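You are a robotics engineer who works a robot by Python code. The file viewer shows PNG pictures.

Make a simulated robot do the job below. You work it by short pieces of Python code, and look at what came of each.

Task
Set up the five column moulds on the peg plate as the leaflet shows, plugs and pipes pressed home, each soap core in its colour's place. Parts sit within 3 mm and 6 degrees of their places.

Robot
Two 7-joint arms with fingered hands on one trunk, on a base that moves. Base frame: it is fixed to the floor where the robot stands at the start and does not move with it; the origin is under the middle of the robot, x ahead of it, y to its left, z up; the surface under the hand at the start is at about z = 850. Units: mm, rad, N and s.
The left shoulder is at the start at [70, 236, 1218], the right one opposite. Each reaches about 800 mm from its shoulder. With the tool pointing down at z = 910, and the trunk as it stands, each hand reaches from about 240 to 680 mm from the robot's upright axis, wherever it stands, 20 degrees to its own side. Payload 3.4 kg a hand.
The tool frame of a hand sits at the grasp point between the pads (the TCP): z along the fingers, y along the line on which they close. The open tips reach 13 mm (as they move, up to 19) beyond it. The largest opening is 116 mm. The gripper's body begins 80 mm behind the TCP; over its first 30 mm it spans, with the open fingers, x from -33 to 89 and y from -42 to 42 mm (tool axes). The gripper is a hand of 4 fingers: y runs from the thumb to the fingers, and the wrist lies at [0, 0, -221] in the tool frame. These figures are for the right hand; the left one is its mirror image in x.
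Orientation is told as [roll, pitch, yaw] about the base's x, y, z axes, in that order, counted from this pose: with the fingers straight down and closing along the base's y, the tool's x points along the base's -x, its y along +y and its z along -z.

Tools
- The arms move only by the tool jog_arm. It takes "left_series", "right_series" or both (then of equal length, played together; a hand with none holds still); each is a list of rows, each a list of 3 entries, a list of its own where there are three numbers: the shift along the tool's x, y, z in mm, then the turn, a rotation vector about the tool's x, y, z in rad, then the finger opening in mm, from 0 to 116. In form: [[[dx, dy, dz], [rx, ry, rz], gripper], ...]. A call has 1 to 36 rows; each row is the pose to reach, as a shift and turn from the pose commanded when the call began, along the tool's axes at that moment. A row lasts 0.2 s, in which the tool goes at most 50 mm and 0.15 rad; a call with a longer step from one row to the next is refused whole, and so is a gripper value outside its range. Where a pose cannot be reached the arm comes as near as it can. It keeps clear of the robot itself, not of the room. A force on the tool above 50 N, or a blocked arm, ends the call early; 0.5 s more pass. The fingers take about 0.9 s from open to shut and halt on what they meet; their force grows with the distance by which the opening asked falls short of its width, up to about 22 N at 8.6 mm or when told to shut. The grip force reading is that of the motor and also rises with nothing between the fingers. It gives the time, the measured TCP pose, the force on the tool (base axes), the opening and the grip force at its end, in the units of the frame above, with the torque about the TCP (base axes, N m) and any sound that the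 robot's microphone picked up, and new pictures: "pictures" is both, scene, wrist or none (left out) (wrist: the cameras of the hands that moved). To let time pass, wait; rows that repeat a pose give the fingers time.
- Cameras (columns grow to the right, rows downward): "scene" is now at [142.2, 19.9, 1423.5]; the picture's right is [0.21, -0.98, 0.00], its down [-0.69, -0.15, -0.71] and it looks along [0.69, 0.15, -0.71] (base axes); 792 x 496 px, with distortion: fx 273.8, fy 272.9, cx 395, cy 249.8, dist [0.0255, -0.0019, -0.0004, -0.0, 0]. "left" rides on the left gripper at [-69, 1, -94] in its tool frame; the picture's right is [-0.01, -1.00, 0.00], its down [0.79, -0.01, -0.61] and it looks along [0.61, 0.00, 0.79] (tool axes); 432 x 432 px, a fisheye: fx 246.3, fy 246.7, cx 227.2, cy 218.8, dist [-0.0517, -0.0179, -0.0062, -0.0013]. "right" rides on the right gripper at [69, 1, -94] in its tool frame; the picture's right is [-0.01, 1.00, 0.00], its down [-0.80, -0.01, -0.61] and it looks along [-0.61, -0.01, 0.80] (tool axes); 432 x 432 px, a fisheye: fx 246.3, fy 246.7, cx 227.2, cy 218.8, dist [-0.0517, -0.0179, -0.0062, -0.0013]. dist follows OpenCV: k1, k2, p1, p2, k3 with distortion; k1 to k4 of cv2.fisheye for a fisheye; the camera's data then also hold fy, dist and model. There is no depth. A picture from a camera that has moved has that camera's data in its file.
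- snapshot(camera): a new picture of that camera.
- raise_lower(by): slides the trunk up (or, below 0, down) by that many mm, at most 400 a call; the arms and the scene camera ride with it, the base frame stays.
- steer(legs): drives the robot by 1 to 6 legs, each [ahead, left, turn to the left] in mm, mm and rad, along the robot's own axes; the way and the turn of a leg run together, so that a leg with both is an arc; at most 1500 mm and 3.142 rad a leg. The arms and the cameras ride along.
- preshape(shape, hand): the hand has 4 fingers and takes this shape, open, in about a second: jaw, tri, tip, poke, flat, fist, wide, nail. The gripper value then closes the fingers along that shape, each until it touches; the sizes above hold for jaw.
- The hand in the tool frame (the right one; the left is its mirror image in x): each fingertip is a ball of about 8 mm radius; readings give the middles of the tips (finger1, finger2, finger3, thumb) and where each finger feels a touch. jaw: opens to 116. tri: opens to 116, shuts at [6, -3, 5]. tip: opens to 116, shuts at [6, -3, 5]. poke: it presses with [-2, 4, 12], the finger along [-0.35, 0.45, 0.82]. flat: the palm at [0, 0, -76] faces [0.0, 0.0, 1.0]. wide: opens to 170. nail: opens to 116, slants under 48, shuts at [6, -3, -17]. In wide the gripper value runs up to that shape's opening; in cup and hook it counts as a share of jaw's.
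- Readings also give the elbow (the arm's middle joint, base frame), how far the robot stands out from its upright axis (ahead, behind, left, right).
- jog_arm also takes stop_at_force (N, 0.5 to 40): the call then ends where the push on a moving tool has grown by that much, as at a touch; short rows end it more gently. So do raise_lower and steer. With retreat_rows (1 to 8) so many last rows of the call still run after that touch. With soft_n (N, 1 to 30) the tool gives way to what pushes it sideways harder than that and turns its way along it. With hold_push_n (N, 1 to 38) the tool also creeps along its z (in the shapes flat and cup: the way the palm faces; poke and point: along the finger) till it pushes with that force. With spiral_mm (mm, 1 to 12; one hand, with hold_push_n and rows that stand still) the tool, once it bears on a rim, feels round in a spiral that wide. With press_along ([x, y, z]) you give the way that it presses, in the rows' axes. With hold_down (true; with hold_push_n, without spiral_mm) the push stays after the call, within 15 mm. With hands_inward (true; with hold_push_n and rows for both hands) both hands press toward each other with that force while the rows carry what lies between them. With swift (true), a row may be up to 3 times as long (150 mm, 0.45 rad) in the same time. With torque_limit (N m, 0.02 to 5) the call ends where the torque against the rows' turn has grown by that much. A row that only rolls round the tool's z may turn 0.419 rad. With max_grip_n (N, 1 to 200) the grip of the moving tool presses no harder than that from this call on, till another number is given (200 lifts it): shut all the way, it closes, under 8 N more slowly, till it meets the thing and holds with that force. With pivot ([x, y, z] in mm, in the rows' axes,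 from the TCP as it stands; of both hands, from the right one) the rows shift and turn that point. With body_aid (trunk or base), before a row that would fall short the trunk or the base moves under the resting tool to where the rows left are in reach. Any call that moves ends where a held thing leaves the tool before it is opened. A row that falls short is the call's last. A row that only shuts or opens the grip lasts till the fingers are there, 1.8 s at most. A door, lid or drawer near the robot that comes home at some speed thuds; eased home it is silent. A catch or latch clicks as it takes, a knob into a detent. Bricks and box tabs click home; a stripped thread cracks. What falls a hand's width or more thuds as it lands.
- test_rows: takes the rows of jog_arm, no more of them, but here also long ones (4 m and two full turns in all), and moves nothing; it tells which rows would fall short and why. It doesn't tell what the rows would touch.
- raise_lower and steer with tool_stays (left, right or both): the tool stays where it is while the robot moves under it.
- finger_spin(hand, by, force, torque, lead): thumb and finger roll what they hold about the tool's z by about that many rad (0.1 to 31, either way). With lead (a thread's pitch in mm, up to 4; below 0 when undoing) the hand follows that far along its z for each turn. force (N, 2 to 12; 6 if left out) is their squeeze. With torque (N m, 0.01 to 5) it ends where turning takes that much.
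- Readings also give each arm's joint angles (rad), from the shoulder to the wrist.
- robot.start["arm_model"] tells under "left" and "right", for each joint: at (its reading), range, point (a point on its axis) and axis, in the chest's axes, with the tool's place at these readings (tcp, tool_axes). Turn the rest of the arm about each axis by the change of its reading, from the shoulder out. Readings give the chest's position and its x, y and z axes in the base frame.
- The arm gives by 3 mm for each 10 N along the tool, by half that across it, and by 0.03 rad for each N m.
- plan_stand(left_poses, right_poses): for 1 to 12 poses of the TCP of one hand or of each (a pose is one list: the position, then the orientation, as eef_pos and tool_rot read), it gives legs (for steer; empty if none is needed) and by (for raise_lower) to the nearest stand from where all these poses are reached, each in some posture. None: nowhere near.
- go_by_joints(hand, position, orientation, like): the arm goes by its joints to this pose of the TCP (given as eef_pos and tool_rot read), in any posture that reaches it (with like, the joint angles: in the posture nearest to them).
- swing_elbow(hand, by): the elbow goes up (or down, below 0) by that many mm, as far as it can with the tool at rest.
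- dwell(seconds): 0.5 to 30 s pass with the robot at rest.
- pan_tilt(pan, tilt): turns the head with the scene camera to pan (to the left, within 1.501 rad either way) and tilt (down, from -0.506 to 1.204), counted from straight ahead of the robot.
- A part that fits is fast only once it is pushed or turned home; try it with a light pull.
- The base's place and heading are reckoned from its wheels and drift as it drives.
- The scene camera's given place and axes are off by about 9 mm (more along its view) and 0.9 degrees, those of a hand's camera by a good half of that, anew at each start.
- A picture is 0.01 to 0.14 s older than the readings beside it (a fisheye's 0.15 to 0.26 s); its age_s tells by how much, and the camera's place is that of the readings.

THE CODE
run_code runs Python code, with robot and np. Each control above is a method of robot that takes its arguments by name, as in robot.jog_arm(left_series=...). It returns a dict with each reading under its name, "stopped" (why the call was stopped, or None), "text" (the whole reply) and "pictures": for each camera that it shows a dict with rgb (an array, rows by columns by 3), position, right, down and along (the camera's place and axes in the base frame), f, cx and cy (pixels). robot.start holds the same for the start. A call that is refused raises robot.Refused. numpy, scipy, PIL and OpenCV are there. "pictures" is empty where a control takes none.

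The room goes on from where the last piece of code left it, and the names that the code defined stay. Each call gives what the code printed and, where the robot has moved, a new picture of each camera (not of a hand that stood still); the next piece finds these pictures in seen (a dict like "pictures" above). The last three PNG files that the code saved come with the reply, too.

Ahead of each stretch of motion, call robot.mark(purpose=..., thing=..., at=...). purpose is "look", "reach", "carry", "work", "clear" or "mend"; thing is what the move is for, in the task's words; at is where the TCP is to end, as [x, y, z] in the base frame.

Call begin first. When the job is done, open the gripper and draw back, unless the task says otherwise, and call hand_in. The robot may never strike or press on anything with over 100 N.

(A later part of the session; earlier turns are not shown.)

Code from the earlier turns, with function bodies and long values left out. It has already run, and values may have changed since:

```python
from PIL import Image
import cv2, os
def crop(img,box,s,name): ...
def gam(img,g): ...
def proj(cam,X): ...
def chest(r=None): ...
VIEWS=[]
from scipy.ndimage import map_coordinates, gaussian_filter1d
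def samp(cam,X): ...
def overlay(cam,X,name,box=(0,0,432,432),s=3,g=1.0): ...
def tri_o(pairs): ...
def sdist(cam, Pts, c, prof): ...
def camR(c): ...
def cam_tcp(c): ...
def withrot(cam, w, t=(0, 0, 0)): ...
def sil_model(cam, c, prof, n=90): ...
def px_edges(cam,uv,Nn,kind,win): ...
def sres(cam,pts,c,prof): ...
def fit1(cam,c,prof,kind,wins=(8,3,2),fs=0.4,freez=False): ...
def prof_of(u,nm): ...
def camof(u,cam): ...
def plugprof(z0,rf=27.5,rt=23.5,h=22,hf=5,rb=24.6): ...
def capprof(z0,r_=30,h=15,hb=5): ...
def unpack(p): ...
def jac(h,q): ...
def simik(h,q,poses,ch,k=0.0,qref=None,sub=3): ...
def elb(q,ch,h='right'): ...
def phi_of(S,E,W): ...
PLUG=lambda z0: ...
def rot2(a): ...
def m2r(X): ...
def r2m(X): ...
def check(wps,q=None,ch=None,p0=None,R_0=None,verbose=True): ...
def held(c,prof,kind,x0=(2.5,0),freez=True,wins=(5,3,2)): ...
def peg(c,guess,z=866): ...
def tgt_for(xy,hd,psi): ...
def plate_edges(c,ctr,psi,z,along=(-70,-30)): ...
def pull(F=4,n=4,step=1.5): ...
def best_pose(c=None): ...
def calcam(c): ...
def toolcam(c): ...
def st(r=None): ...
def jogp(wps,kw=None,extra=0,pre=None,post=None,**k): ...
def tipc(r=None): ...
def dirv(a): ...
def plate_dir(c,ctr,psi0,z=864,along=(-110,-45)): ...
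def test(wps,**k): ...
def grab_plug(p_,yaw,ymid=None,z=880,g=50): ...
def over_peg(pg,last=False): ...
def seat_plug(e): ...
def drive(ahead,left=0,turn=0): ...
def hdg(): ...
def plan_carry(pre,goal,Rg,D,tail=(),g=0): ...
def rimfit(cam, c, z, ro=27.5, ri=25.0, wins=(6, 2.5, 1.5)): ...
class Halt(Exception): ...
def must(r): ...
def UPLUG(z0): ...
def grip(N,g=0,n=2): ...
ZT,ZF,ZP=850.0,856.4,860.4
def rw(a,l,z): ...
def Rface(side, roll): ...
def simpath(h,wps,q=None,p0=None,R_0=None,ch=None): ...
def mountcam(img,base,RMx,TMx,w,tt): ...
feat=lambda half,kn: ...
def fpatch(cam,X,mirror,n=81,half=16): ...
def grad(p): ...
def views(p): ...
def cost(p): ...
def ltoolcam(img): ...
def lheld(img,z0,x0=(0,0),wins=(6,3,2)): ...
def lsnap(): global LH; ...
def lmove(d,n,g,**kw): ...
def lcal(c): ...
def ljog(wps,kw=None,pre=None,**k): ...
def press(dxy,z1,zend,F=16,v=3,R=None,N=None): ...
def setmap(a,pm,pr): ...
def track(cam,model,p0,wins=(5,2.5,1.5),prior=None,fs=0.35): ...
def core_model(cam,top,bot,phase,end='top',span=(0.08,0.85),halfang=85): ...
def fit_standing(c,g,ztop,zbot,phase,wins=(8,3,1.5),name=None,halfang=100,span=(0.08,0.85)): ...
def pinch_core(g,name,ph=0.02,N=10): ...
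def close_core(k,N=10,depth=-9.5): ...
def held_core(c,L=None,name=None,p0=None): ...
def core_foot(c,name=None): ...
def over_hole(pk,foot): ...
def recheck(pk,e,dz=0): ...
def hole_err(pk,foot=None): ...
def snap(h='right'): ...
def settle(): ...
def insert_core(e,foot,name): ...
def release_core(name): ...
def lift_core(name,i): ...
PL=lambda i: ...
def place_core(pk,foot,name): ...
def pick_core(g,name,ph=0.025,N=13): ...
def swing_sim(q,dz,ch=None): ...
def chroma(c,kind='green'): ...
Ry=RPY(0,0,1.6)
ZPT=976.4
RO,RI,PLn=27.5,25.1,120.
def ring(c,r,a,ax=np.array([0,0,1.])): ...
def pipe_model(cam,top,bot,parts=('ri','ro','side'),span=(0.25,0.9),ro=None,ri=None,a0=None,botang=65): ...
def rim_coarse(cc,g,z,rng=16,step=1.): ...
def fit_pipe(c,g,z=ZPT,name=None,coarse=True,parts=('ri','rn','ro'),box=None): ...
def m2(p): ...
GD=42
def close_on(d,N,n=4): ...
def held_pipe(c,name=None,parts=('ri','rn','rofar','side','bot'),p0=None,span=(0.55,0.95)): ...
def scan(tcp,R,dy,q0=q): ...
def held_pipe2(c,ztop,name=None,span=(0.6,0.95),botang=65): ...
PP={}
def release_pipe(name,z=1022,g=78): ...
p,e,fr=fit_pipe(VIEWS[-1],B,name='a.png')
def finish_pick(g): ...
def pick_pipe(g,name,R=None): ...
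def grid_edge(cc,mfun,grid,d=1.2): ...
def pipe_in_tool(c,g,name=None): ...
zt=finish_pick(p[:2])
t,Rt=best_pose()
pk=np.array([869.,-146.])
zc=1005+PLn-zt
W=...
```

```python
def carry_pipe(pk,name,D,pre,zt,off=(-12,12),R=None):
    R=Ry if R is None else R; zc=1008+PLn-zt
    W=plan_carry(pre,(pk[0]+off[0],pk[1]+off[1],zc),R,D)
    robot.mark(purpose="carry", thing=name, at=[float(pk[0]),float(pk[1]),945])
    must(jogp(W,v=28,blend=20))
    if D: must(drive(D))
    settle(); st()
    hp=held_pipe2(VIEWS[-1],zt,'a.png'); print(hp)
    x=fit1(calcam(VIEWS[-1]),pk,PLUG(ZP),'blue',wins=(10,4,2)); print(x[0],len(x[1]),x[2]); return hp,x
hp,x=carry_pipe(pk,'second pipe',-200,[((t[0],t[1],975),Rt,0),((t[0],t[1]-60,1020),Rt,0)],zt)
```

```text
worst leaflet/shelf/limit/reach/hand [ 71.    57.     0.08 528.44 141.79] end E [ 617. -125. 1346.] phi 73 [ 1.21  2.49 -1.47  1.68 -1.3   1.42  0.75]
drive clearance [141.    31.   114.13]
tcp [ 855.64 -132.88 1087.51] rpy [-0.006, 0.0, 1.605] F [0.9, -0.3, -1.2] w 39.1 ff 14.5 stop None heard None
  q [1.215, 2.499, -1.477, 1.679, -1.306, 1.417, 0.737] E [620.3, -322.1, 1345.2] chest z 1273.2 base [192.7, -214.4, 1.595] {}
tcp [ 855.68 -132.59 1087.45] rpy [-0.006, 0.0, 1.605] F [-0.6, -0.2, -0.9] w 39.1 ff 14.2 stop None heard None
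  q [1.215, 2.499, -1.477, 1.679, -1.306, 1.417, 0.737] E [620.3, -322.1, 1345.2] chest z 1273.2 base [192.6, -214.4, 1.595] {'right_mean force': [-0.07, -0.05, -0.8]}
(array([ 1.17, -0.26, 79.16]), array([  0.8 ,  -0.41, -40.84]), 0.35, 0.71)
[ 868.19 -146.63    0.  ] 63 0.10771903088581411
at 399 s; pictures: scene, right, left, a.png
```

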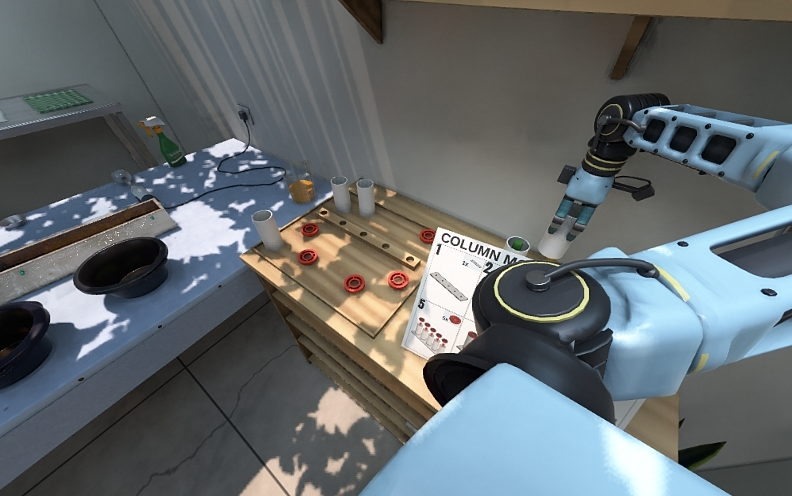

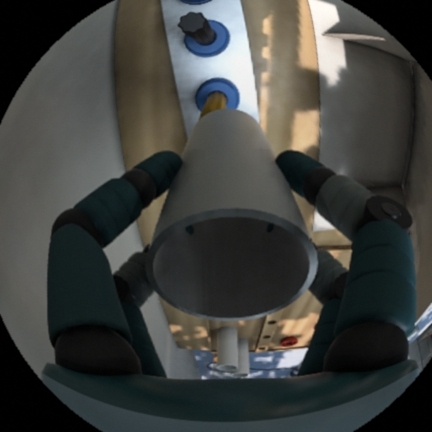

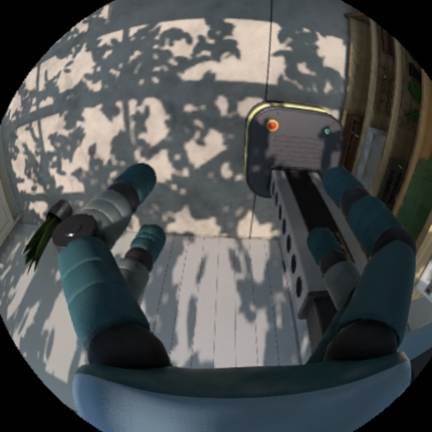

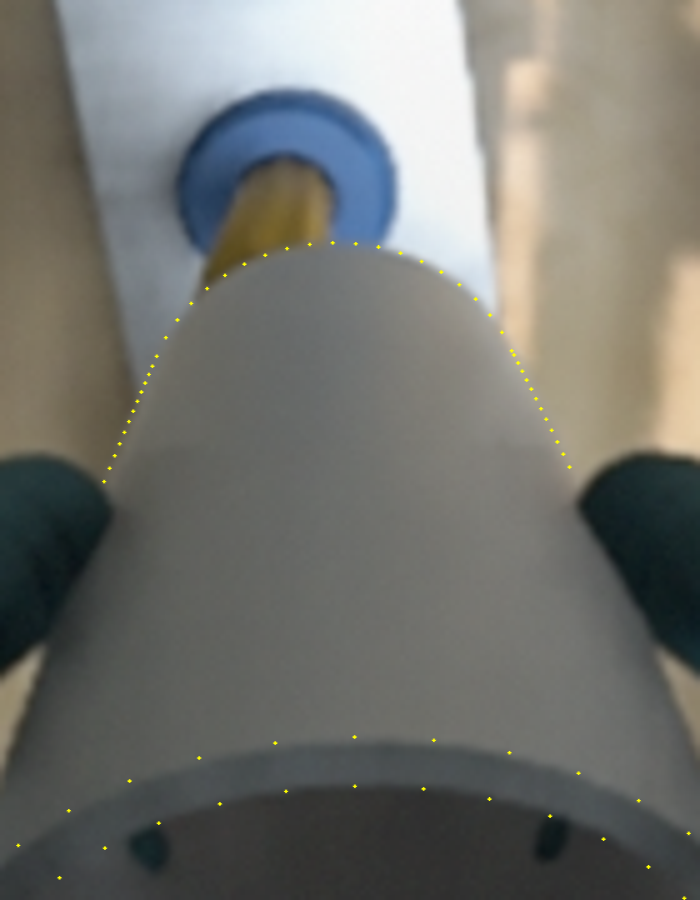

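```python
def place_pipe(pk,foot,zt,name,R=None):
    R=Ry if R is None else R
    T=np.array(pk[:2])-(R@np.r_[foot[:2],0])[:2]; t,Rt=best_pose()
    check([((T[0],T[1],t[2]-3),R,0),((T[0],T[1],943),R,0)],verbose=False)
    must(jogp([((T[0],T[1],t[2]-3),R,0),((T[0],T[1],ZP+24.3+8+foot[2]),None,0)],v=16,blend=3)); settle(); st()
    hp=held_pipe2(VIEWS[-1],zt,'a.png'); print(hp); e=hole_err(pk,hp[0]); foot=hp[0]
    if np.linalg.norm(e)>4: raise Halt('off')
    t,Rt=best_pose(); robot.mark(purpose="work", thing=name, at=[float(t[0]+e[0]),float(t[1]+e[1]),945])
    r=press(e,t[2]-3,ZP+6.5+foot[2]-7,F=16,v=3,N=20); t,Rt=best_pose(); ft=t+Rt@foot; print('foot',ft)
    if r.get('heard')!='snap' or ft[2]>869.5: raise Halt('no snap')
    f0=r['right_wrist_force'][2]; r=pull(F=float(np.clip(f0,0,6))+5,n=5,step=1.5); t2,_=best_pose(); print('rose',t2[2]-t[2])
    if not r['stopped'] or t2[2]-t[2]>2.5: raise Halt('loose')
    return ft
ft=place_pipe(x[0][:2],hp[0],zt,'second pipe')
```

```text
worst leaflet/shelf/limit/reach/hand [ 79.    59.     0.08 454.38 119.22] end E [ 645. -306. 1296.] phi 65 [ 1.38  2.35 -1.91  1.54 -1.41  1.11  0.7 ]
tcp [ 867.98 -146.13  972.4 ] rpy [-0.002, -0.001, 1.6] F [-0.2, 0.2, 0.1] w 39.1 ff 13.7 stop None heard None
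  q [1.319, 2.393, -1.815, 1.585, -1.381, 1.155, 0.696] E [636.0, -311.4, 1311.5] chest z 1271.9 base [192.6, -214.4, 1.595] {'right_mean force': [-0.39, 0.13, -0.66]}
(array([ 0.77,  0.23, 79.16]), array([  0.74,  -0.46, -40.84]), 0.16, 0.8)
foot at [ 867.96 -146.85  893.24] plug [ 869.18 -147.3     0.  ] 32 0.07 err [ 1.22 -0.45] age 0.183
tcp [ 869.14 -146.8   947.38] rpy [-0.002, -0.0, 1.599] F [-0.4, -2.0, 4.8] w 39.2 ff 19.6 stop stopped in row 12 (right hand): the force on the tool changed by as mu heard snap
  q [1.379, 2.354, -1.904, 1.539, -1.407, 1.107, 0.691] E [644.1, -304.3, 1299.9] chest z 1275.8 base [192.6, -214.4, 1.595] {}
foot [ 869.09 -147.53  868.23]
pull: [-0.6, -0.1, 1.0] [ 870.02 -146.75  948.2 ] stopped in row 5 (right hand): the force on the tool changed pop
rose 0.8194653523996749
at 408 s; pictures: scene, right, a.png
```

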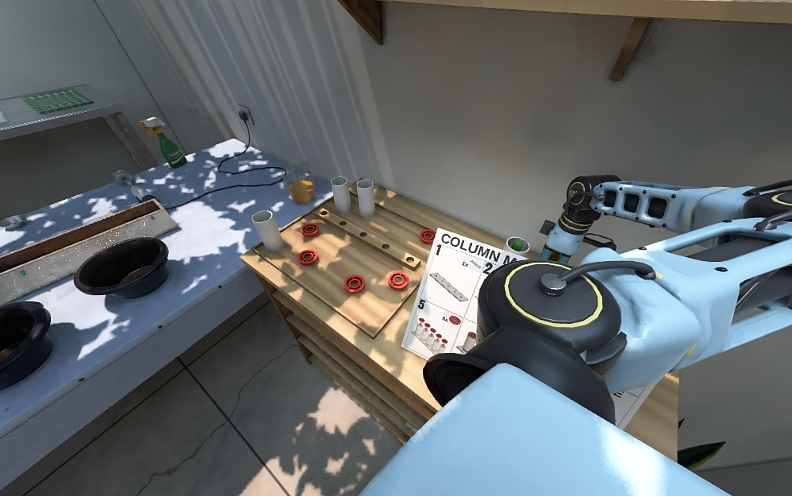

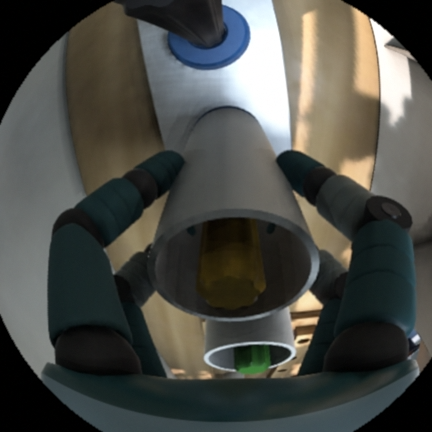

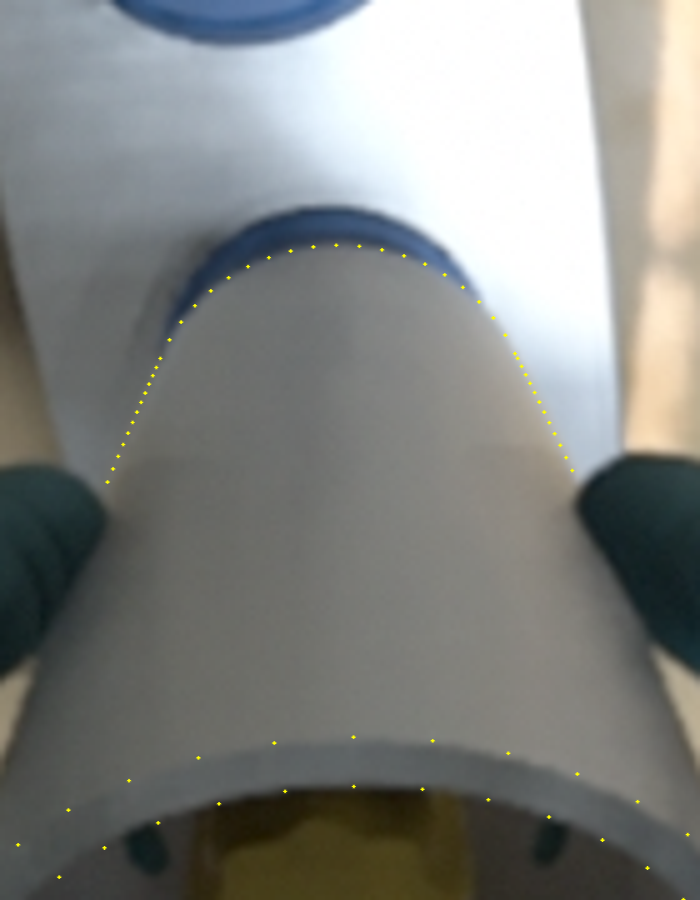

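```python
t,Rt=best_pose(); robot.mark(purpose="mend", thing='second pipe', at=[float(t[0]),float(t[1]),float(t[2]+22)])
r=jogp([((t[0]-0.5,t[1],t[2]+22),Rt,0)],v=4,ease=False,kw=dict(stop_at_force=5)); st(); settle(); st()
crop(gam(VIEWS[-1]['rgb'],0.7),(160,60,300,240),5,'a.png')
```

```text
tcp [ 869.5  -145.73  969.45] rpy [-0.002, -0.001, 1.6] F [-1.0, -0.3, -0.5] w 38.1 ff 19.9 stop None heard None
  q [1.332, 2.382, -1.831, 1.571, -1.386, 1.148, 0.695] E [641.3, -310.4, 1310.9] chest z 1275.2 base [192.6, -214.4, 1.595] {}
tcp [ 869.5  -145.73  969.5 ] rpy [-0.002, -0.001, 1.6] F [-0.5, 0.3, 0.4] w 38.1 ff 20.5 stop None heard None
  q [1.332, 2.382, -1.831, 1.571, -1.386, 1.148, 0.695] E [641.3, -310.4, 1310.9] chest z 1275.2 base [192.6, -214.4, 1.595] {'right_mean force': [-0.51, 0.19, -0.45]}
at 411 s; pictures: scene, right, a.png
```

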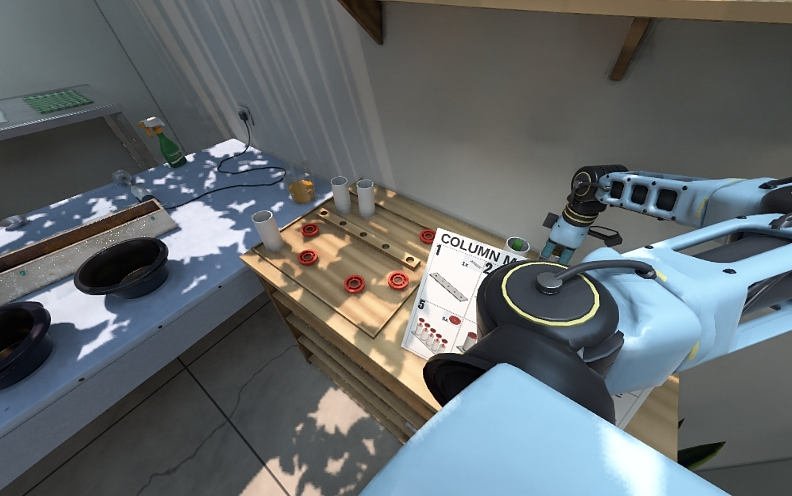

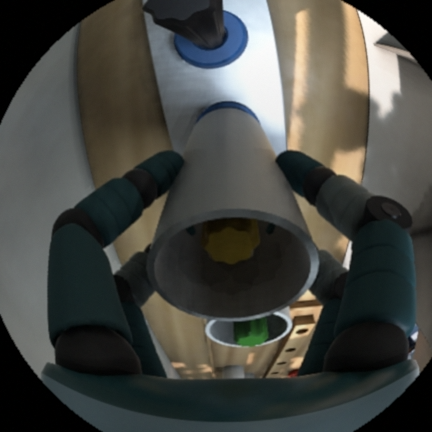

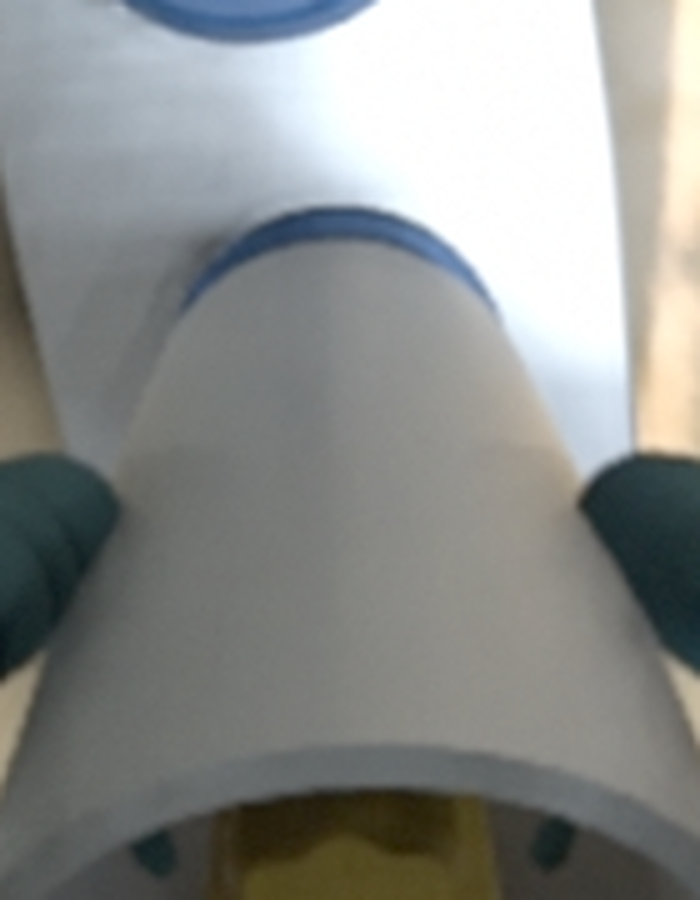

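```python
def seat_pipe(pk,zt,name):
    hp=held_pipe2(VIEWS[-1],zt,'a.png'); print(hp); e=hole_err(pk,hp[0]); foot=hp[0]
    if np.linalg.norm(e)>4: raise Halt('off')
    t,Rt=best_pose(); robot.mark(purpose="work", thing=name, at=[float(t[0]+e[0]),float(t[1]+e[1]),945])
    r=press(e,t[2]-2.5,ZP+6.5+foot[2]-7,F=16,v=3,N=20); t,Rt=best_pose(); ft=t+Rt@foot; print('foot',ft)
    if r.get('heard')!='snap' or ft[2]>870: raise Halt('no snap')
    f0=r['right_wrist_force'][2]; r=pull(F=float(np.clip(f0,0,6))+2,n=6,step=1.0); t2,_=best_pose(); print('rose',t2[2]-t[2])
    if not r['stopped'] or t2[2]-t[2]>2.5 or r.get('heard'): raise Halt('loose')
    return ft
def place_pipe(pk,foot,zt,name,R=None):
    R=Ry if R is None else R
    T=np.array(pk[:2])-(R@np.r_[foot[:2],0])[:2]; t,Rt=best_pose()
    check([((T[0],T[1],t[2]-3),R,0),((T[0],T[1],943),R,0)],verbose=False)
    must(jogp([((T[0],T[1],t[2]-3),R,0),((T[0],T[1],ZP+24.3+8+foot[2]),None,0)],v=16,blend=3)); settle(); st()
    return seat_pipe(pk,zt,name)
print(held_pipe(VIEWS[-1],None,p0=[0,0,zt,0,0]))
ft=seat_pipe(x[0][:2],zt,'second pipe')
```

```text
(array([ 1.59,  0.25, 78.35]), array([  1.21,   0.21, -41.65]), 0.22, 0.78)
(array([ 1.44,  0.29, 79.16]), array([  0.65,   0.4 , -40.84]), 0.22, 0.77)
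foot at [ 869.38 -147.11  890.35] plug [ 868.92 -147.36    0.  ] 31 0.11 err [-0.47 -0.25] age 0.185
tcp [ 868.5  -146.63  947.6 ] rpy [-0.004, 0.0, 1.602] F [0.1, -0.3, 3.0] w 38.9 ff 20.5 stop stopped in row 11 (right hand): the force on the tool changed by as mu heard snap
  q [1.349, 2.351, -1.902, 1.545, -1.384, 1.087, 0.688] E [645.0, -303.4, 1303.8] chest z 1276.4 base [192.6, -214.4, 1.595] {}
foot [ 868.56 -148.1   868.44]
pull: [-0.1, -1.4, -1.3] [ 868.83 -146.24  948.13] stopped in row 6 (right hand): the force on the tool changed None
rose 0.5304573448034944
at 416 s; pictures: scene, right, a.png
```

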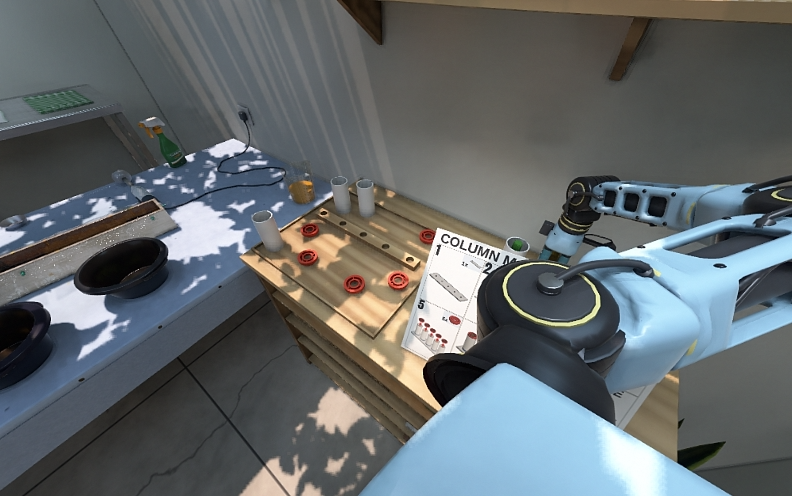

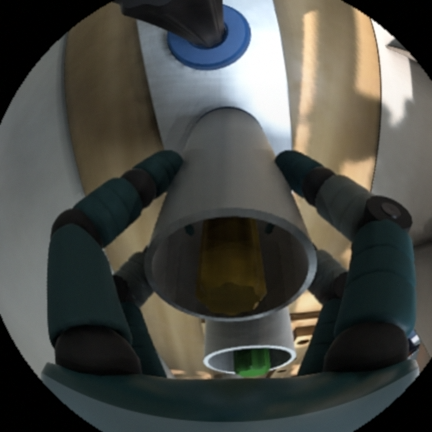

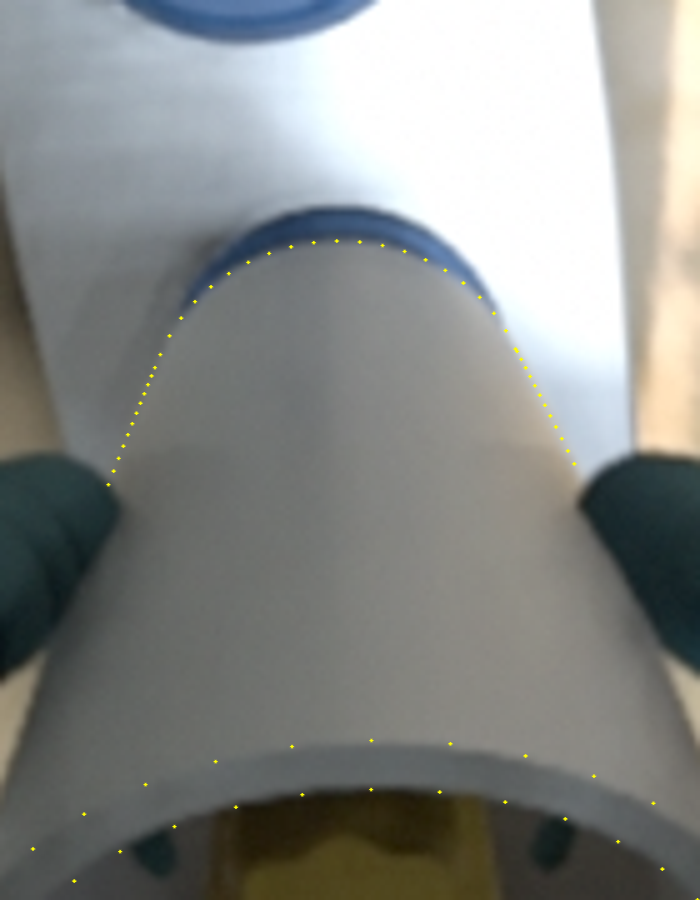

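```python
t,Rt=best_pose(); E_=PP['E']
for D in (215,240,270):
    W=plan_carry([((t[0],t[1],1022),Rt,78),((t[0]-4,t[1]+15,1032),Rt,80),((820,60,1032),Rt,80),((720,215,1030),Rt,80)],(E_[0],E_[1],1010),Ry,D,tail=[((E_[0],E_[1],934),Ry,72)],g=82); print(np.round(W[-1][0]))
```

```text
worst leaflet/shelf/limit/reach/hand [ 31.    64.     0.14 512.49  72.96] end E [ 611.   60. 1229.] phi 101 [ 1.3   0.84 -1.26  1.17 -1.78  1.6   1.87]
drive clearance [ 31.   179.   182.93]
worst leaflet/shelf/limit/reach/hand [130.   183.     0.43 524.52 391.41] end E [ 595.  276. 1202.] phi 98 [ 1.18  0.79 -1.29  1.08 -1.81  1.44  1.83]
[ 540.  357. 1010.]
worst leaflet/shelf/limit/reach/hand [ 29.    63.     0.14 488.35  68.62] end E [ 630.   40. 1229.] phi 100 [ 1.26  0.94 -1.25  1.34 -1.76  1.6   1.93]
drive clearance [ 29.   167.   159.59]
worst leaflet/shelf/limit/reach/hand [133.   171.     0.43 500.96 391.41] end E [ 616.  281. 1203.] phi 97 [ 1.15  0.9  -1.3   1.26 -1.8   1.43  1.91]
[ 541.  332. 1010.]
worst leaflet/shelf/limit/reach/hand [ 31.    63.     0.14 459.51  61.65] end E [ 650.   17. 1231.] phi 98 [ 1.23  1.05 -1.25  1.51 -1.74  1.59  2.  ]
drive clearance [ 31.   155.   132.29]
worst leaflet/shelf/limit/reach/hand [140.   159.     0.44 472.89 391.41] end E [ 636.  289. 1208.] phi 94 [ 1.11  1.01 -1.31  1.43 -1.79  1.42  1.98]
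[ 542.  302. 1010.]
at 416 s; pictures: none, as the robot has not moved
```

```python
def plan_after_drive(D,z,W):
    t,Rt=best_pose(); q=check([((t[0],t[1],z),Rt,80)],verbose=False); c_,C_=chest(); sh=np.r_[D*hdg(),0]
    return check(W,q=q,ch=(c_+sh,C_),p0=np.r_[t[:2],z]+sh,R_0=Rt,verbose=False)
D=225; W=[((760,300,1034),Ry,82),((E_[0]+20,E_[1]-20,1018),Ry,82),((E_[0],E_[1],1010),Ry,82)]
plan_after_drive(D,1032,W+[((E_[0],E_[1],934),Ry,72)])
release_pipe('second pipe',z=1032); V_rel=VIEWS[-1]
robot.mark(purpose="reach", thing='third pipe', at=[float(E_[0]),float(E_[1]),934])
must(drive(D)); must(jogp(W,v=40,blend=25)); settle(); st()
p,e,fr=fit_pipe(VIEWS[-1],E_,name='a.png'); print(p,e,fr)
Image.fromarray(gam(V_rel['rgb'],0.7)).resize((648,648),Image.BICUBIC).save('b.png')
```

```text
worst leaflet/shelf/limit/reach/hand [ 91.    87.     0.12 449.32 144.75] end E [ 631. -320. 1334.] phi 69 [ 1.25  2.45 -1.65  1.62 -1.33  1.28  0.69]
worst leaflet/shelf/limit/reach/hand [ 87.    62.     0.13 515.08 155.86] end E [ 603.  278. 1200.] phi 99 [ 1.15  0.83 -1.27  1.15 -1.82  1.45  1.86]
tcp [ 863.57   83.54 1032.89] rpy [-0.003, 0.001, 1.604] F [-0.6, -1.0, 0.4] w 78.0 ff 0.0 stop None heard None
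  q [1.243, 2.438, -1.646, 1.606, -1.325, 1.276, 0.688] E [622.0, -90.9, 1333.7] chest z 1276.1 base [187.9, 8.0, 1.606] {}
tcp [ 535.72  570.73 1008.99] rpy [-0.003, 0.001, 1.603] F [0.6, -0.7, -0.3] w 80.8 ff 0.1 stop None heard None
  q [1.244, 0.906, -1.206, 1.267, -1.798, 1.609, 1.887] E [615.1, 271.8, 1222.5] chest z 1277.1 base [187.9, 8.0, 1.606] {'right_mean force': [0.13, 0.17, 0.22]}
[539.28 569.49   0.43] 0.13 0.93
at 425 s; pictures: scene, right, left, a.png, b.png
```

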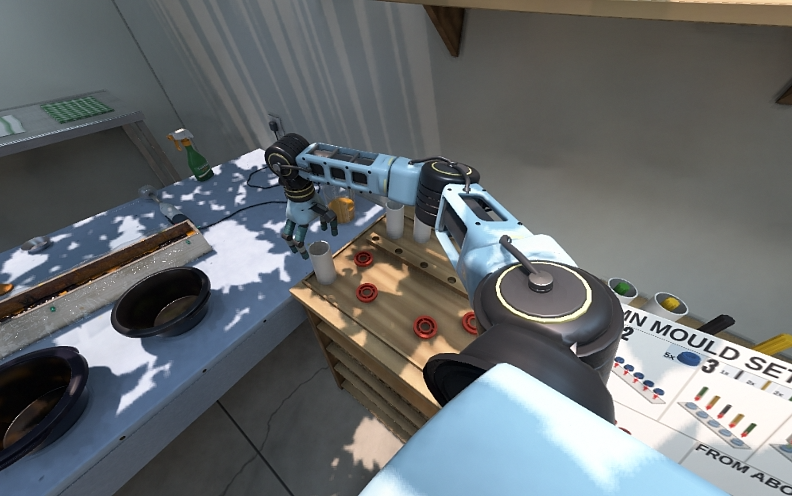

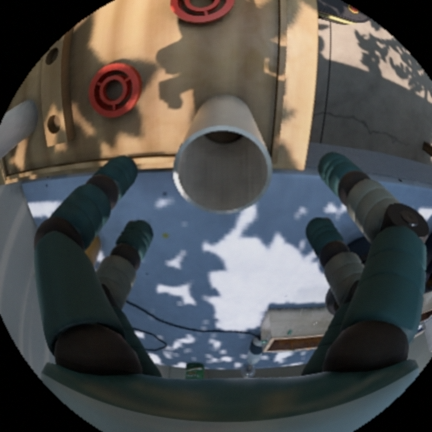

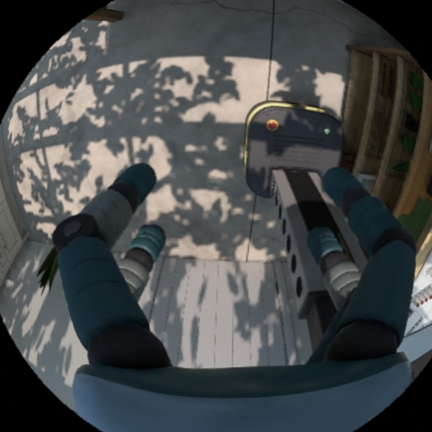

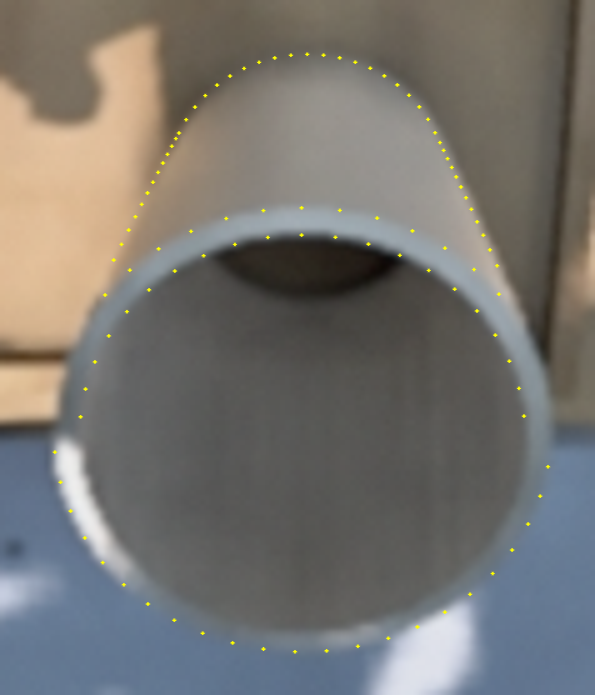

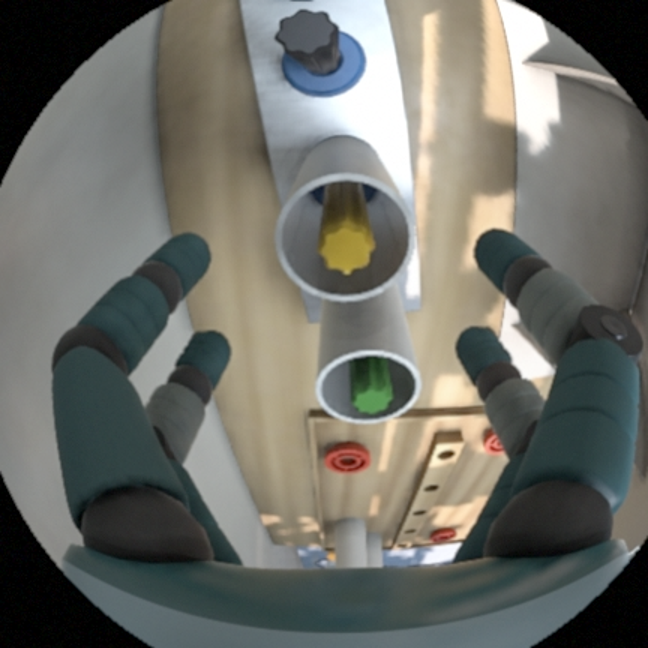

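```python
zt=pick_pipe(p,'third pipe'); print(zt,held_pipe2(VIEWS[-1],zt,'b.png'))
t,Rt=best_pose(); pk=np.array([883.5,-229.5]); zc=1008+PLn-zt; D=-305
pre=[((t[0],t[1],975),Rt,0),((t[0]+40,t[1]-60,1010),Rt,0),((760,290,1060),Rt,0)]
W=plan_carry(pre,(pk[0]-24,pk[1]+14,zc),Ry,D,tail=[((pk[0],pk[1],zc),Ry,0),((pk[0],pk[1],943),Ry,0)]); print([np.round(w[0]) for w in W])
```

```text
pipe top in tool [ -1.53  -0.3  -41.27] 0.31 0.67
tcp [539.47 570.18 933.86] rpy [0.0, -0.001, 1.597] F [1.0, 0.4, -0.1] w 39.2 ff 13.6 stop None heard None
  q [1.127, 0.86, -1.237, 1.171, -1.831, 1.447, 1.852] E [605.4, 274.3, 1201.1] chest z 1277.0 base [187.9, 8.0, 1.606] {'right_mean force': [-0.09, 0.16, -0.18]}
[[19.0, 28.7, 4.8], [-19.0, 27.1, 4.0], [-19.1, -25.0, 4.1], [19.1, -26.9, 4.4]] [[15.9, 24.4, 4.7], [-16.3, 23.0, 4.2], [-15.8, -20.4, 5.3], [17.0, -21.6, 4.0]]
42.537833633124706 (array([ 1.62,  0.32, 77.46]), array([  1.5 ,   0.28, -42.54]), 0.25, 0.8)
worst leaflet/shelf/limit/reach/hand [ 86.    57.     0.06 512.21 135.21] end E [ 613.  -99. 1350.] phi 72 [ 1.21  2.5  -1.49  1.68 -1.3   1.4   0.74]
drive clearance [129.    33.   103.88]
worst leaflet/shelf/limit/reach/hand [ 79.    55.     0.08 465.45 111.44] end E [ 655. -381. 1297.] phi 64 [ 1.39  2.32 -1.93  1.48 -1.38  1.1   0.66]
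[array([539., 570., 975.]), array([ 579.,  510., 1010.]), array([ 760,  290, 1060]), array([ 849.,   89., 1085.])]
at 429 s; pictures: scene, right, b.png
```

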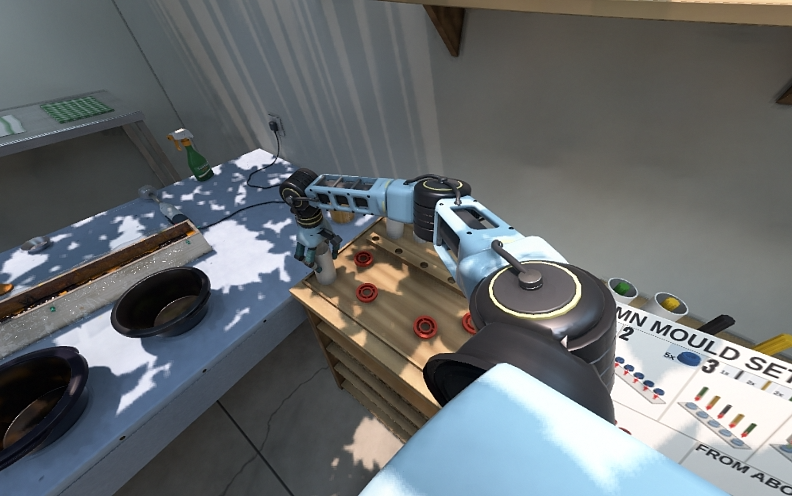

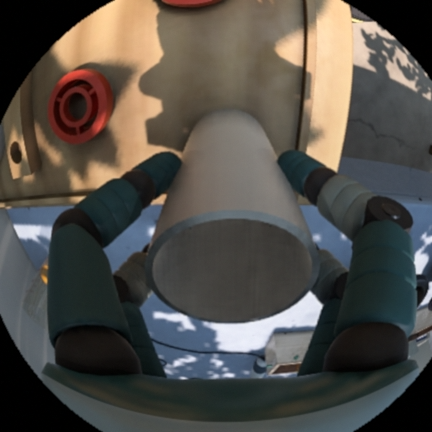

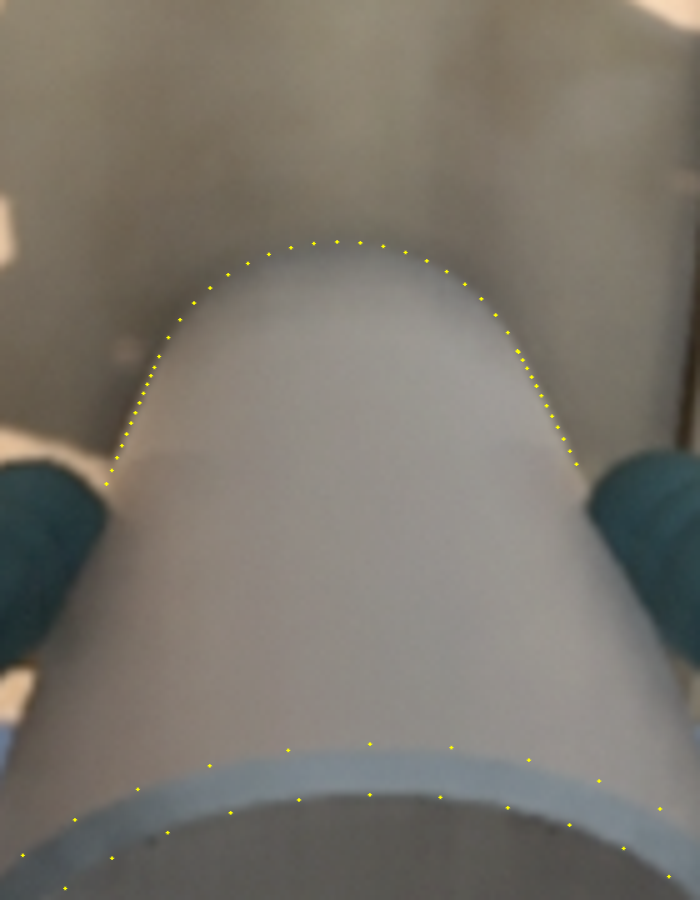

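```python
hp,x=carry_pipe(pk,'third pipe',-315,pre,zt,off=(-24,14))
```

```text
worst leaflet/shelf/limit/reach/hand [ 86.    57.     0.09 512.24 137.42] end E [ 617.  -95. 1350.] phi 72 [ 1.21  2.48 -1.48  1.68 -1.3   1.4   0.76]
drive clearance [129.    33.   103.88]
tcp [ 858.21 -219.5  1084.81] rpy [0.001, -0.004, 1.594] F [-0.1, -0.4, -1.2] w 38.9 ff 13.5 stop None heard None
  q [1.243, 2.473, -1.48, 1.669, -1.325, 1.431, 0.764] E [623.6, -414.4, 1342.7] chest z 1274.9 base [192.0, -309.9, 1.595] {}
tcp [ 857.77 -218.93 1084.14] rpy [0.002, -0.003, 1.594] F [-0.8, -0.3, -0.8] w 38.9 ff 13.6 stop None heard None
  q [1.243, 2.473, -1.48, 1.669, -1.325, 1.431, 0.764] E [623.6, -414.4, 1342.7] chest z 1274.9 base [192.0, -309.9, 1.595] {'right_mean force': [0.2, -0.34, -0.96]}
(array([ 1.15, -0.17, 77.46]), array([  1.6 ,  -0.34, -42.54]), 0.24, 0.61)
[ 880.4  -232.23   -0.  ] 60 0.09529826385398225
at 438 s; pictures: scene, right, left, a.png
```

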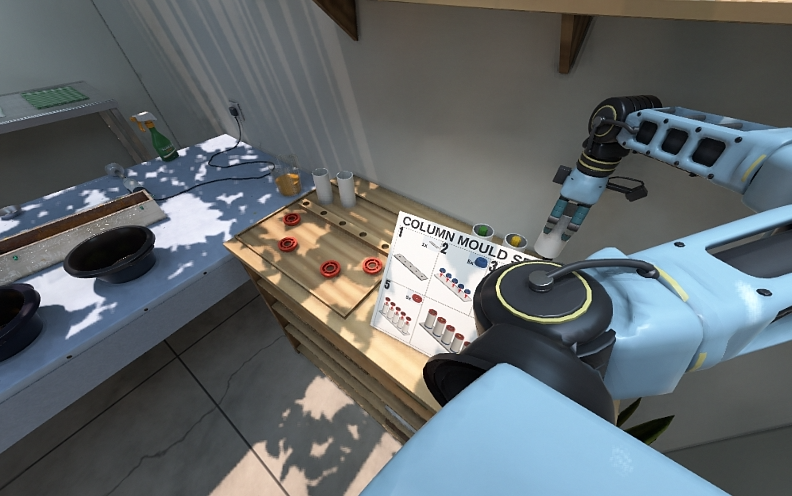

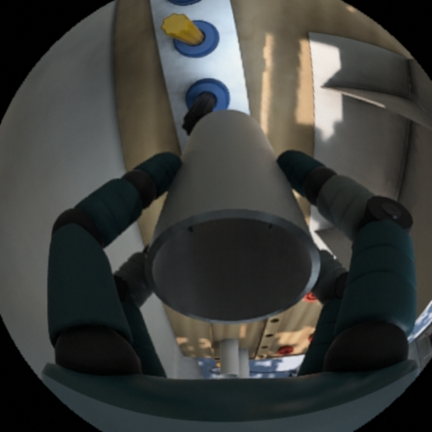

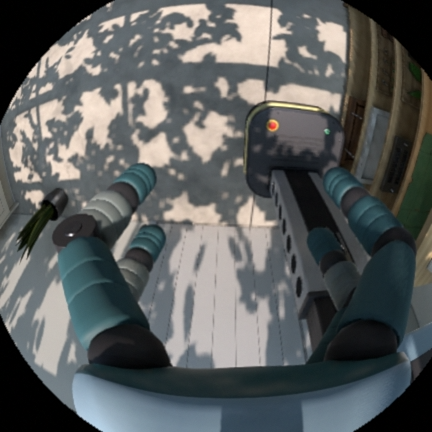

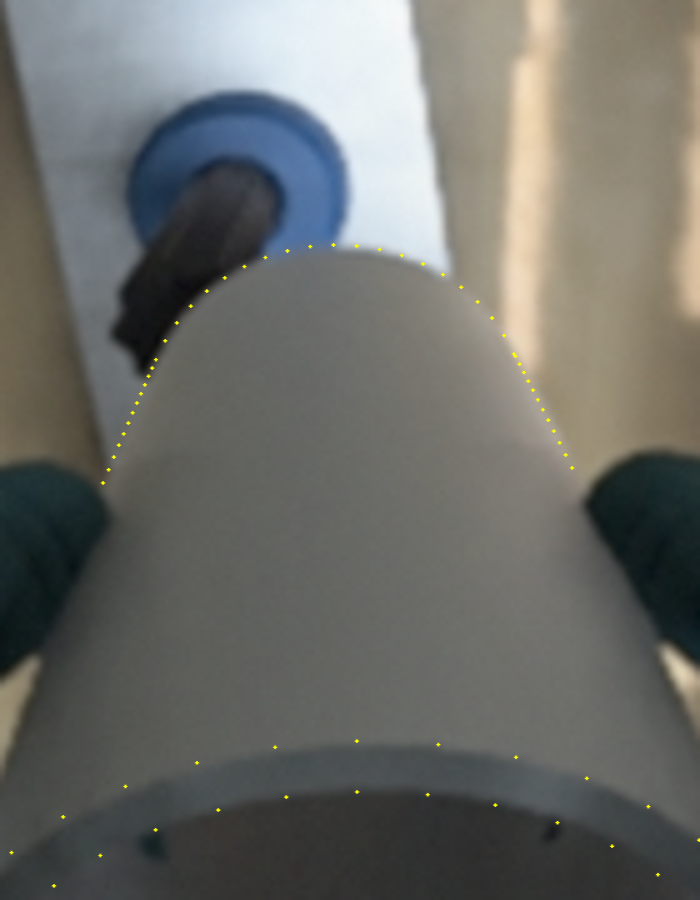

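```python
P2=x[0][:2].copy(); ft=place_pipe(P2,hp[0],zt,'third pipe')
```

```text
worst leaflet/shelf/limit/reach/hand [ 76.    61.     0.11 463.89 110.18] end E [ 656. -393. 1292.] phi 66 [ 1.4   2.3  -1.91  1.49 -1.41  1.12  0.7 ]
tcp [ 879.37 -231.19  971.02] rpy [-0.0, 0.005, 1.604] F [-0.9, 0.0, -1.1] w 38.9 ff 13.6 stop None heard None
  q [1.339, 2.34, -1.815, 1.525, -1.382, 1.175, 0.693] E [646.7, -394.1, 1304.1] chest z 1274.6 base [192.0, -309.9, 1.595] {'right_mean force': [-0.17, 0.16, -0.67]}
(array([ 1.11,  0.02, 77.46]), array([  1.5 ,   0.35, -42.54]), 0.12, 0.77)
foot at [ 879.44 -232.7   893.57] plug [ 880.54 -233.24    0.  ] 32 0.08 err [ 1.1  -0.55] age 0.19
tcp [ 880.99 -231.14  945.6 ] rpy [-0.002, 0.003, 1.603] F [-1.7, 0.4, 2.4] w 38.9 ff 20.3 stop stopped in row 12 (right hand): the force on the tool changed by as mu heard snap
  q [1.408, 2.306, -1.913, 1.48, -1.41, 1.122, 0.684] E [653.9, -391.4, 1294.3] chest z 1277.0 base [191.9, -309.9, 1.595] {}
foot [ 881.19 -232.48  868.14]
pull: [-0.9, 0.8, -1.1] [ 881.13 -231.35  945.84] stopped in row 5 (right hand): the force on the tool changed None
rose 0.2418197217806437
at 446 s; pictures: scene, right, a.png
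```

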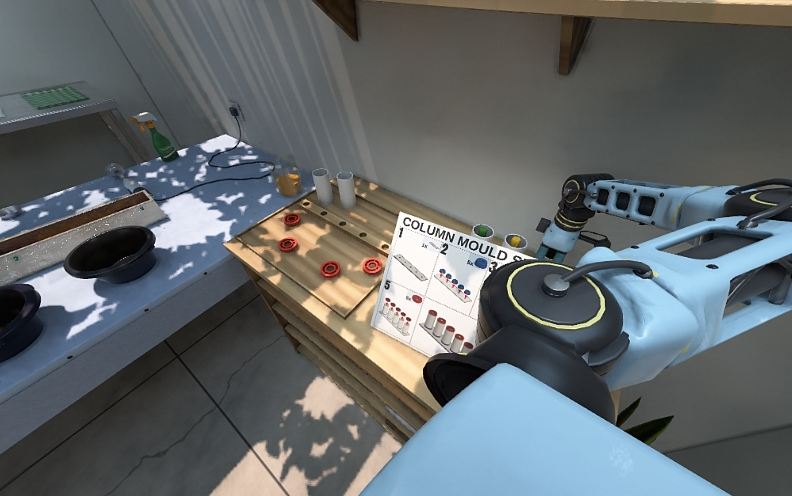

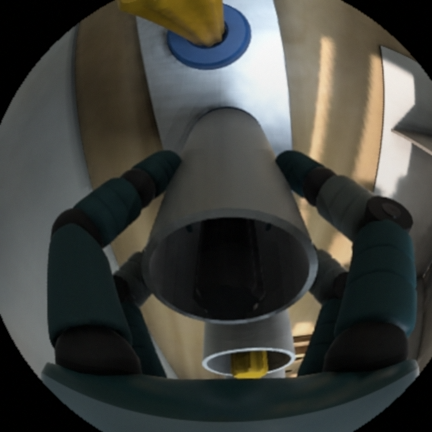

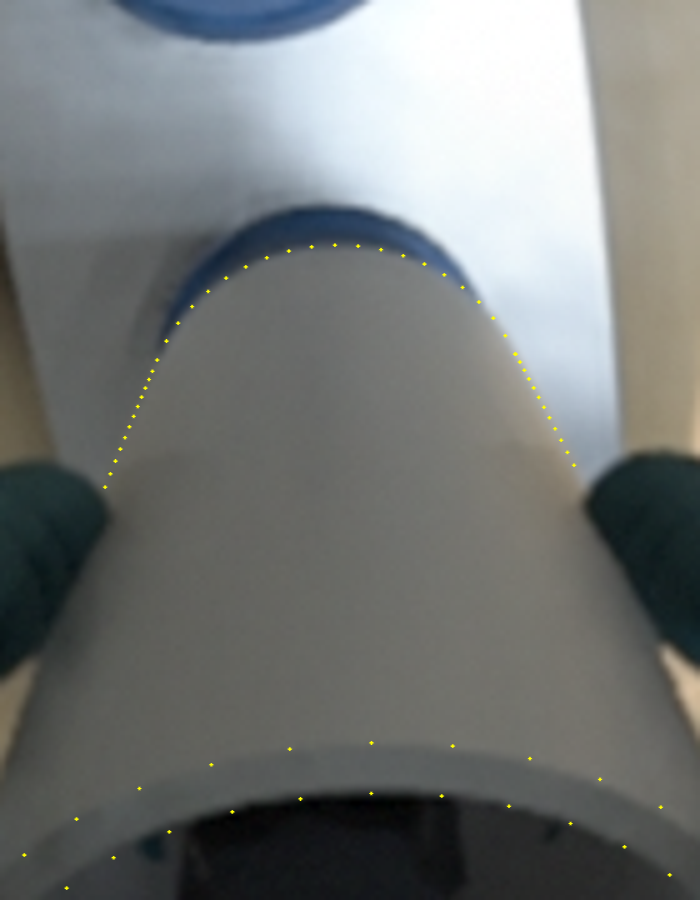

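```python
t,Rt=best_pose(); C_p=np.array([843.,448.]); D=385
W=plan_carry([((t[0],t[1],1024),Rt,78),((t[0]-3,t[1]+15,1032),Rt,80),((855,-10,1032),Rt,80)],(C_p[0],C_p[1],1010),Ry,D,tail=[((C_p[0],C_p[1],934),Ry,72)],g=82); print(np.round(W[-1][0]))
release_pipe('third pipe',z=1024); V_rel=VIEWS[-1]
robot.mark(purpose="reach", thing='fourth pipe', at=[float(C_p[0]),float(C_p[1]),934])
must(jogp(W[1:],v=40,blend=10)); must(drive(D)); settle()
p,e,fr=fit_pipe(VIEWS[-1],C_p,name='a.png'); print(p,e,fr)
Image.fromarray(gam(V_rel['rgb'],0.7)).resize((648,648),Image.BICUBIC).save('b.png')
```

```text
worst leaflet/shelf/limit/reach/hand [ 75.    70.     0.19 518.22 143.49] end E [ 704. -200. 1273.] phi 83 [ 1.24  1.57 -1.39  1.13 -1.5   1.43  1.12]
drive clearance [ 75.    95.   171.34]
worst leaflet/shelf/limit/reach/hand [113.    97.     0.61 530.44 333.28] end E [ 690.  204. 1256.] phi 72 [ 1.11  1.49 -1.51  1.03 -1.4   1.22  1.08]
[ 852.   63. 1010.]
tcp [ 847.66  450.76 1013.18] rpy [0.004, 0.002, 1.588] F [0.5, 0.2, 0.4] w 80.9 ff 0.1 stop None heard None
  q [1.147, 1.59, -1.292, 1.138, -1.501, 1.442, 1.117] E [691.5, 186.6, 1274.0] chest z 1275.8 base [187.0, 81.1, 1.591] {}
[849.47 439.3   -0.36] 0.12 0.93
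at 455 s; pictures: scene, right, left, a.png, b.png
```

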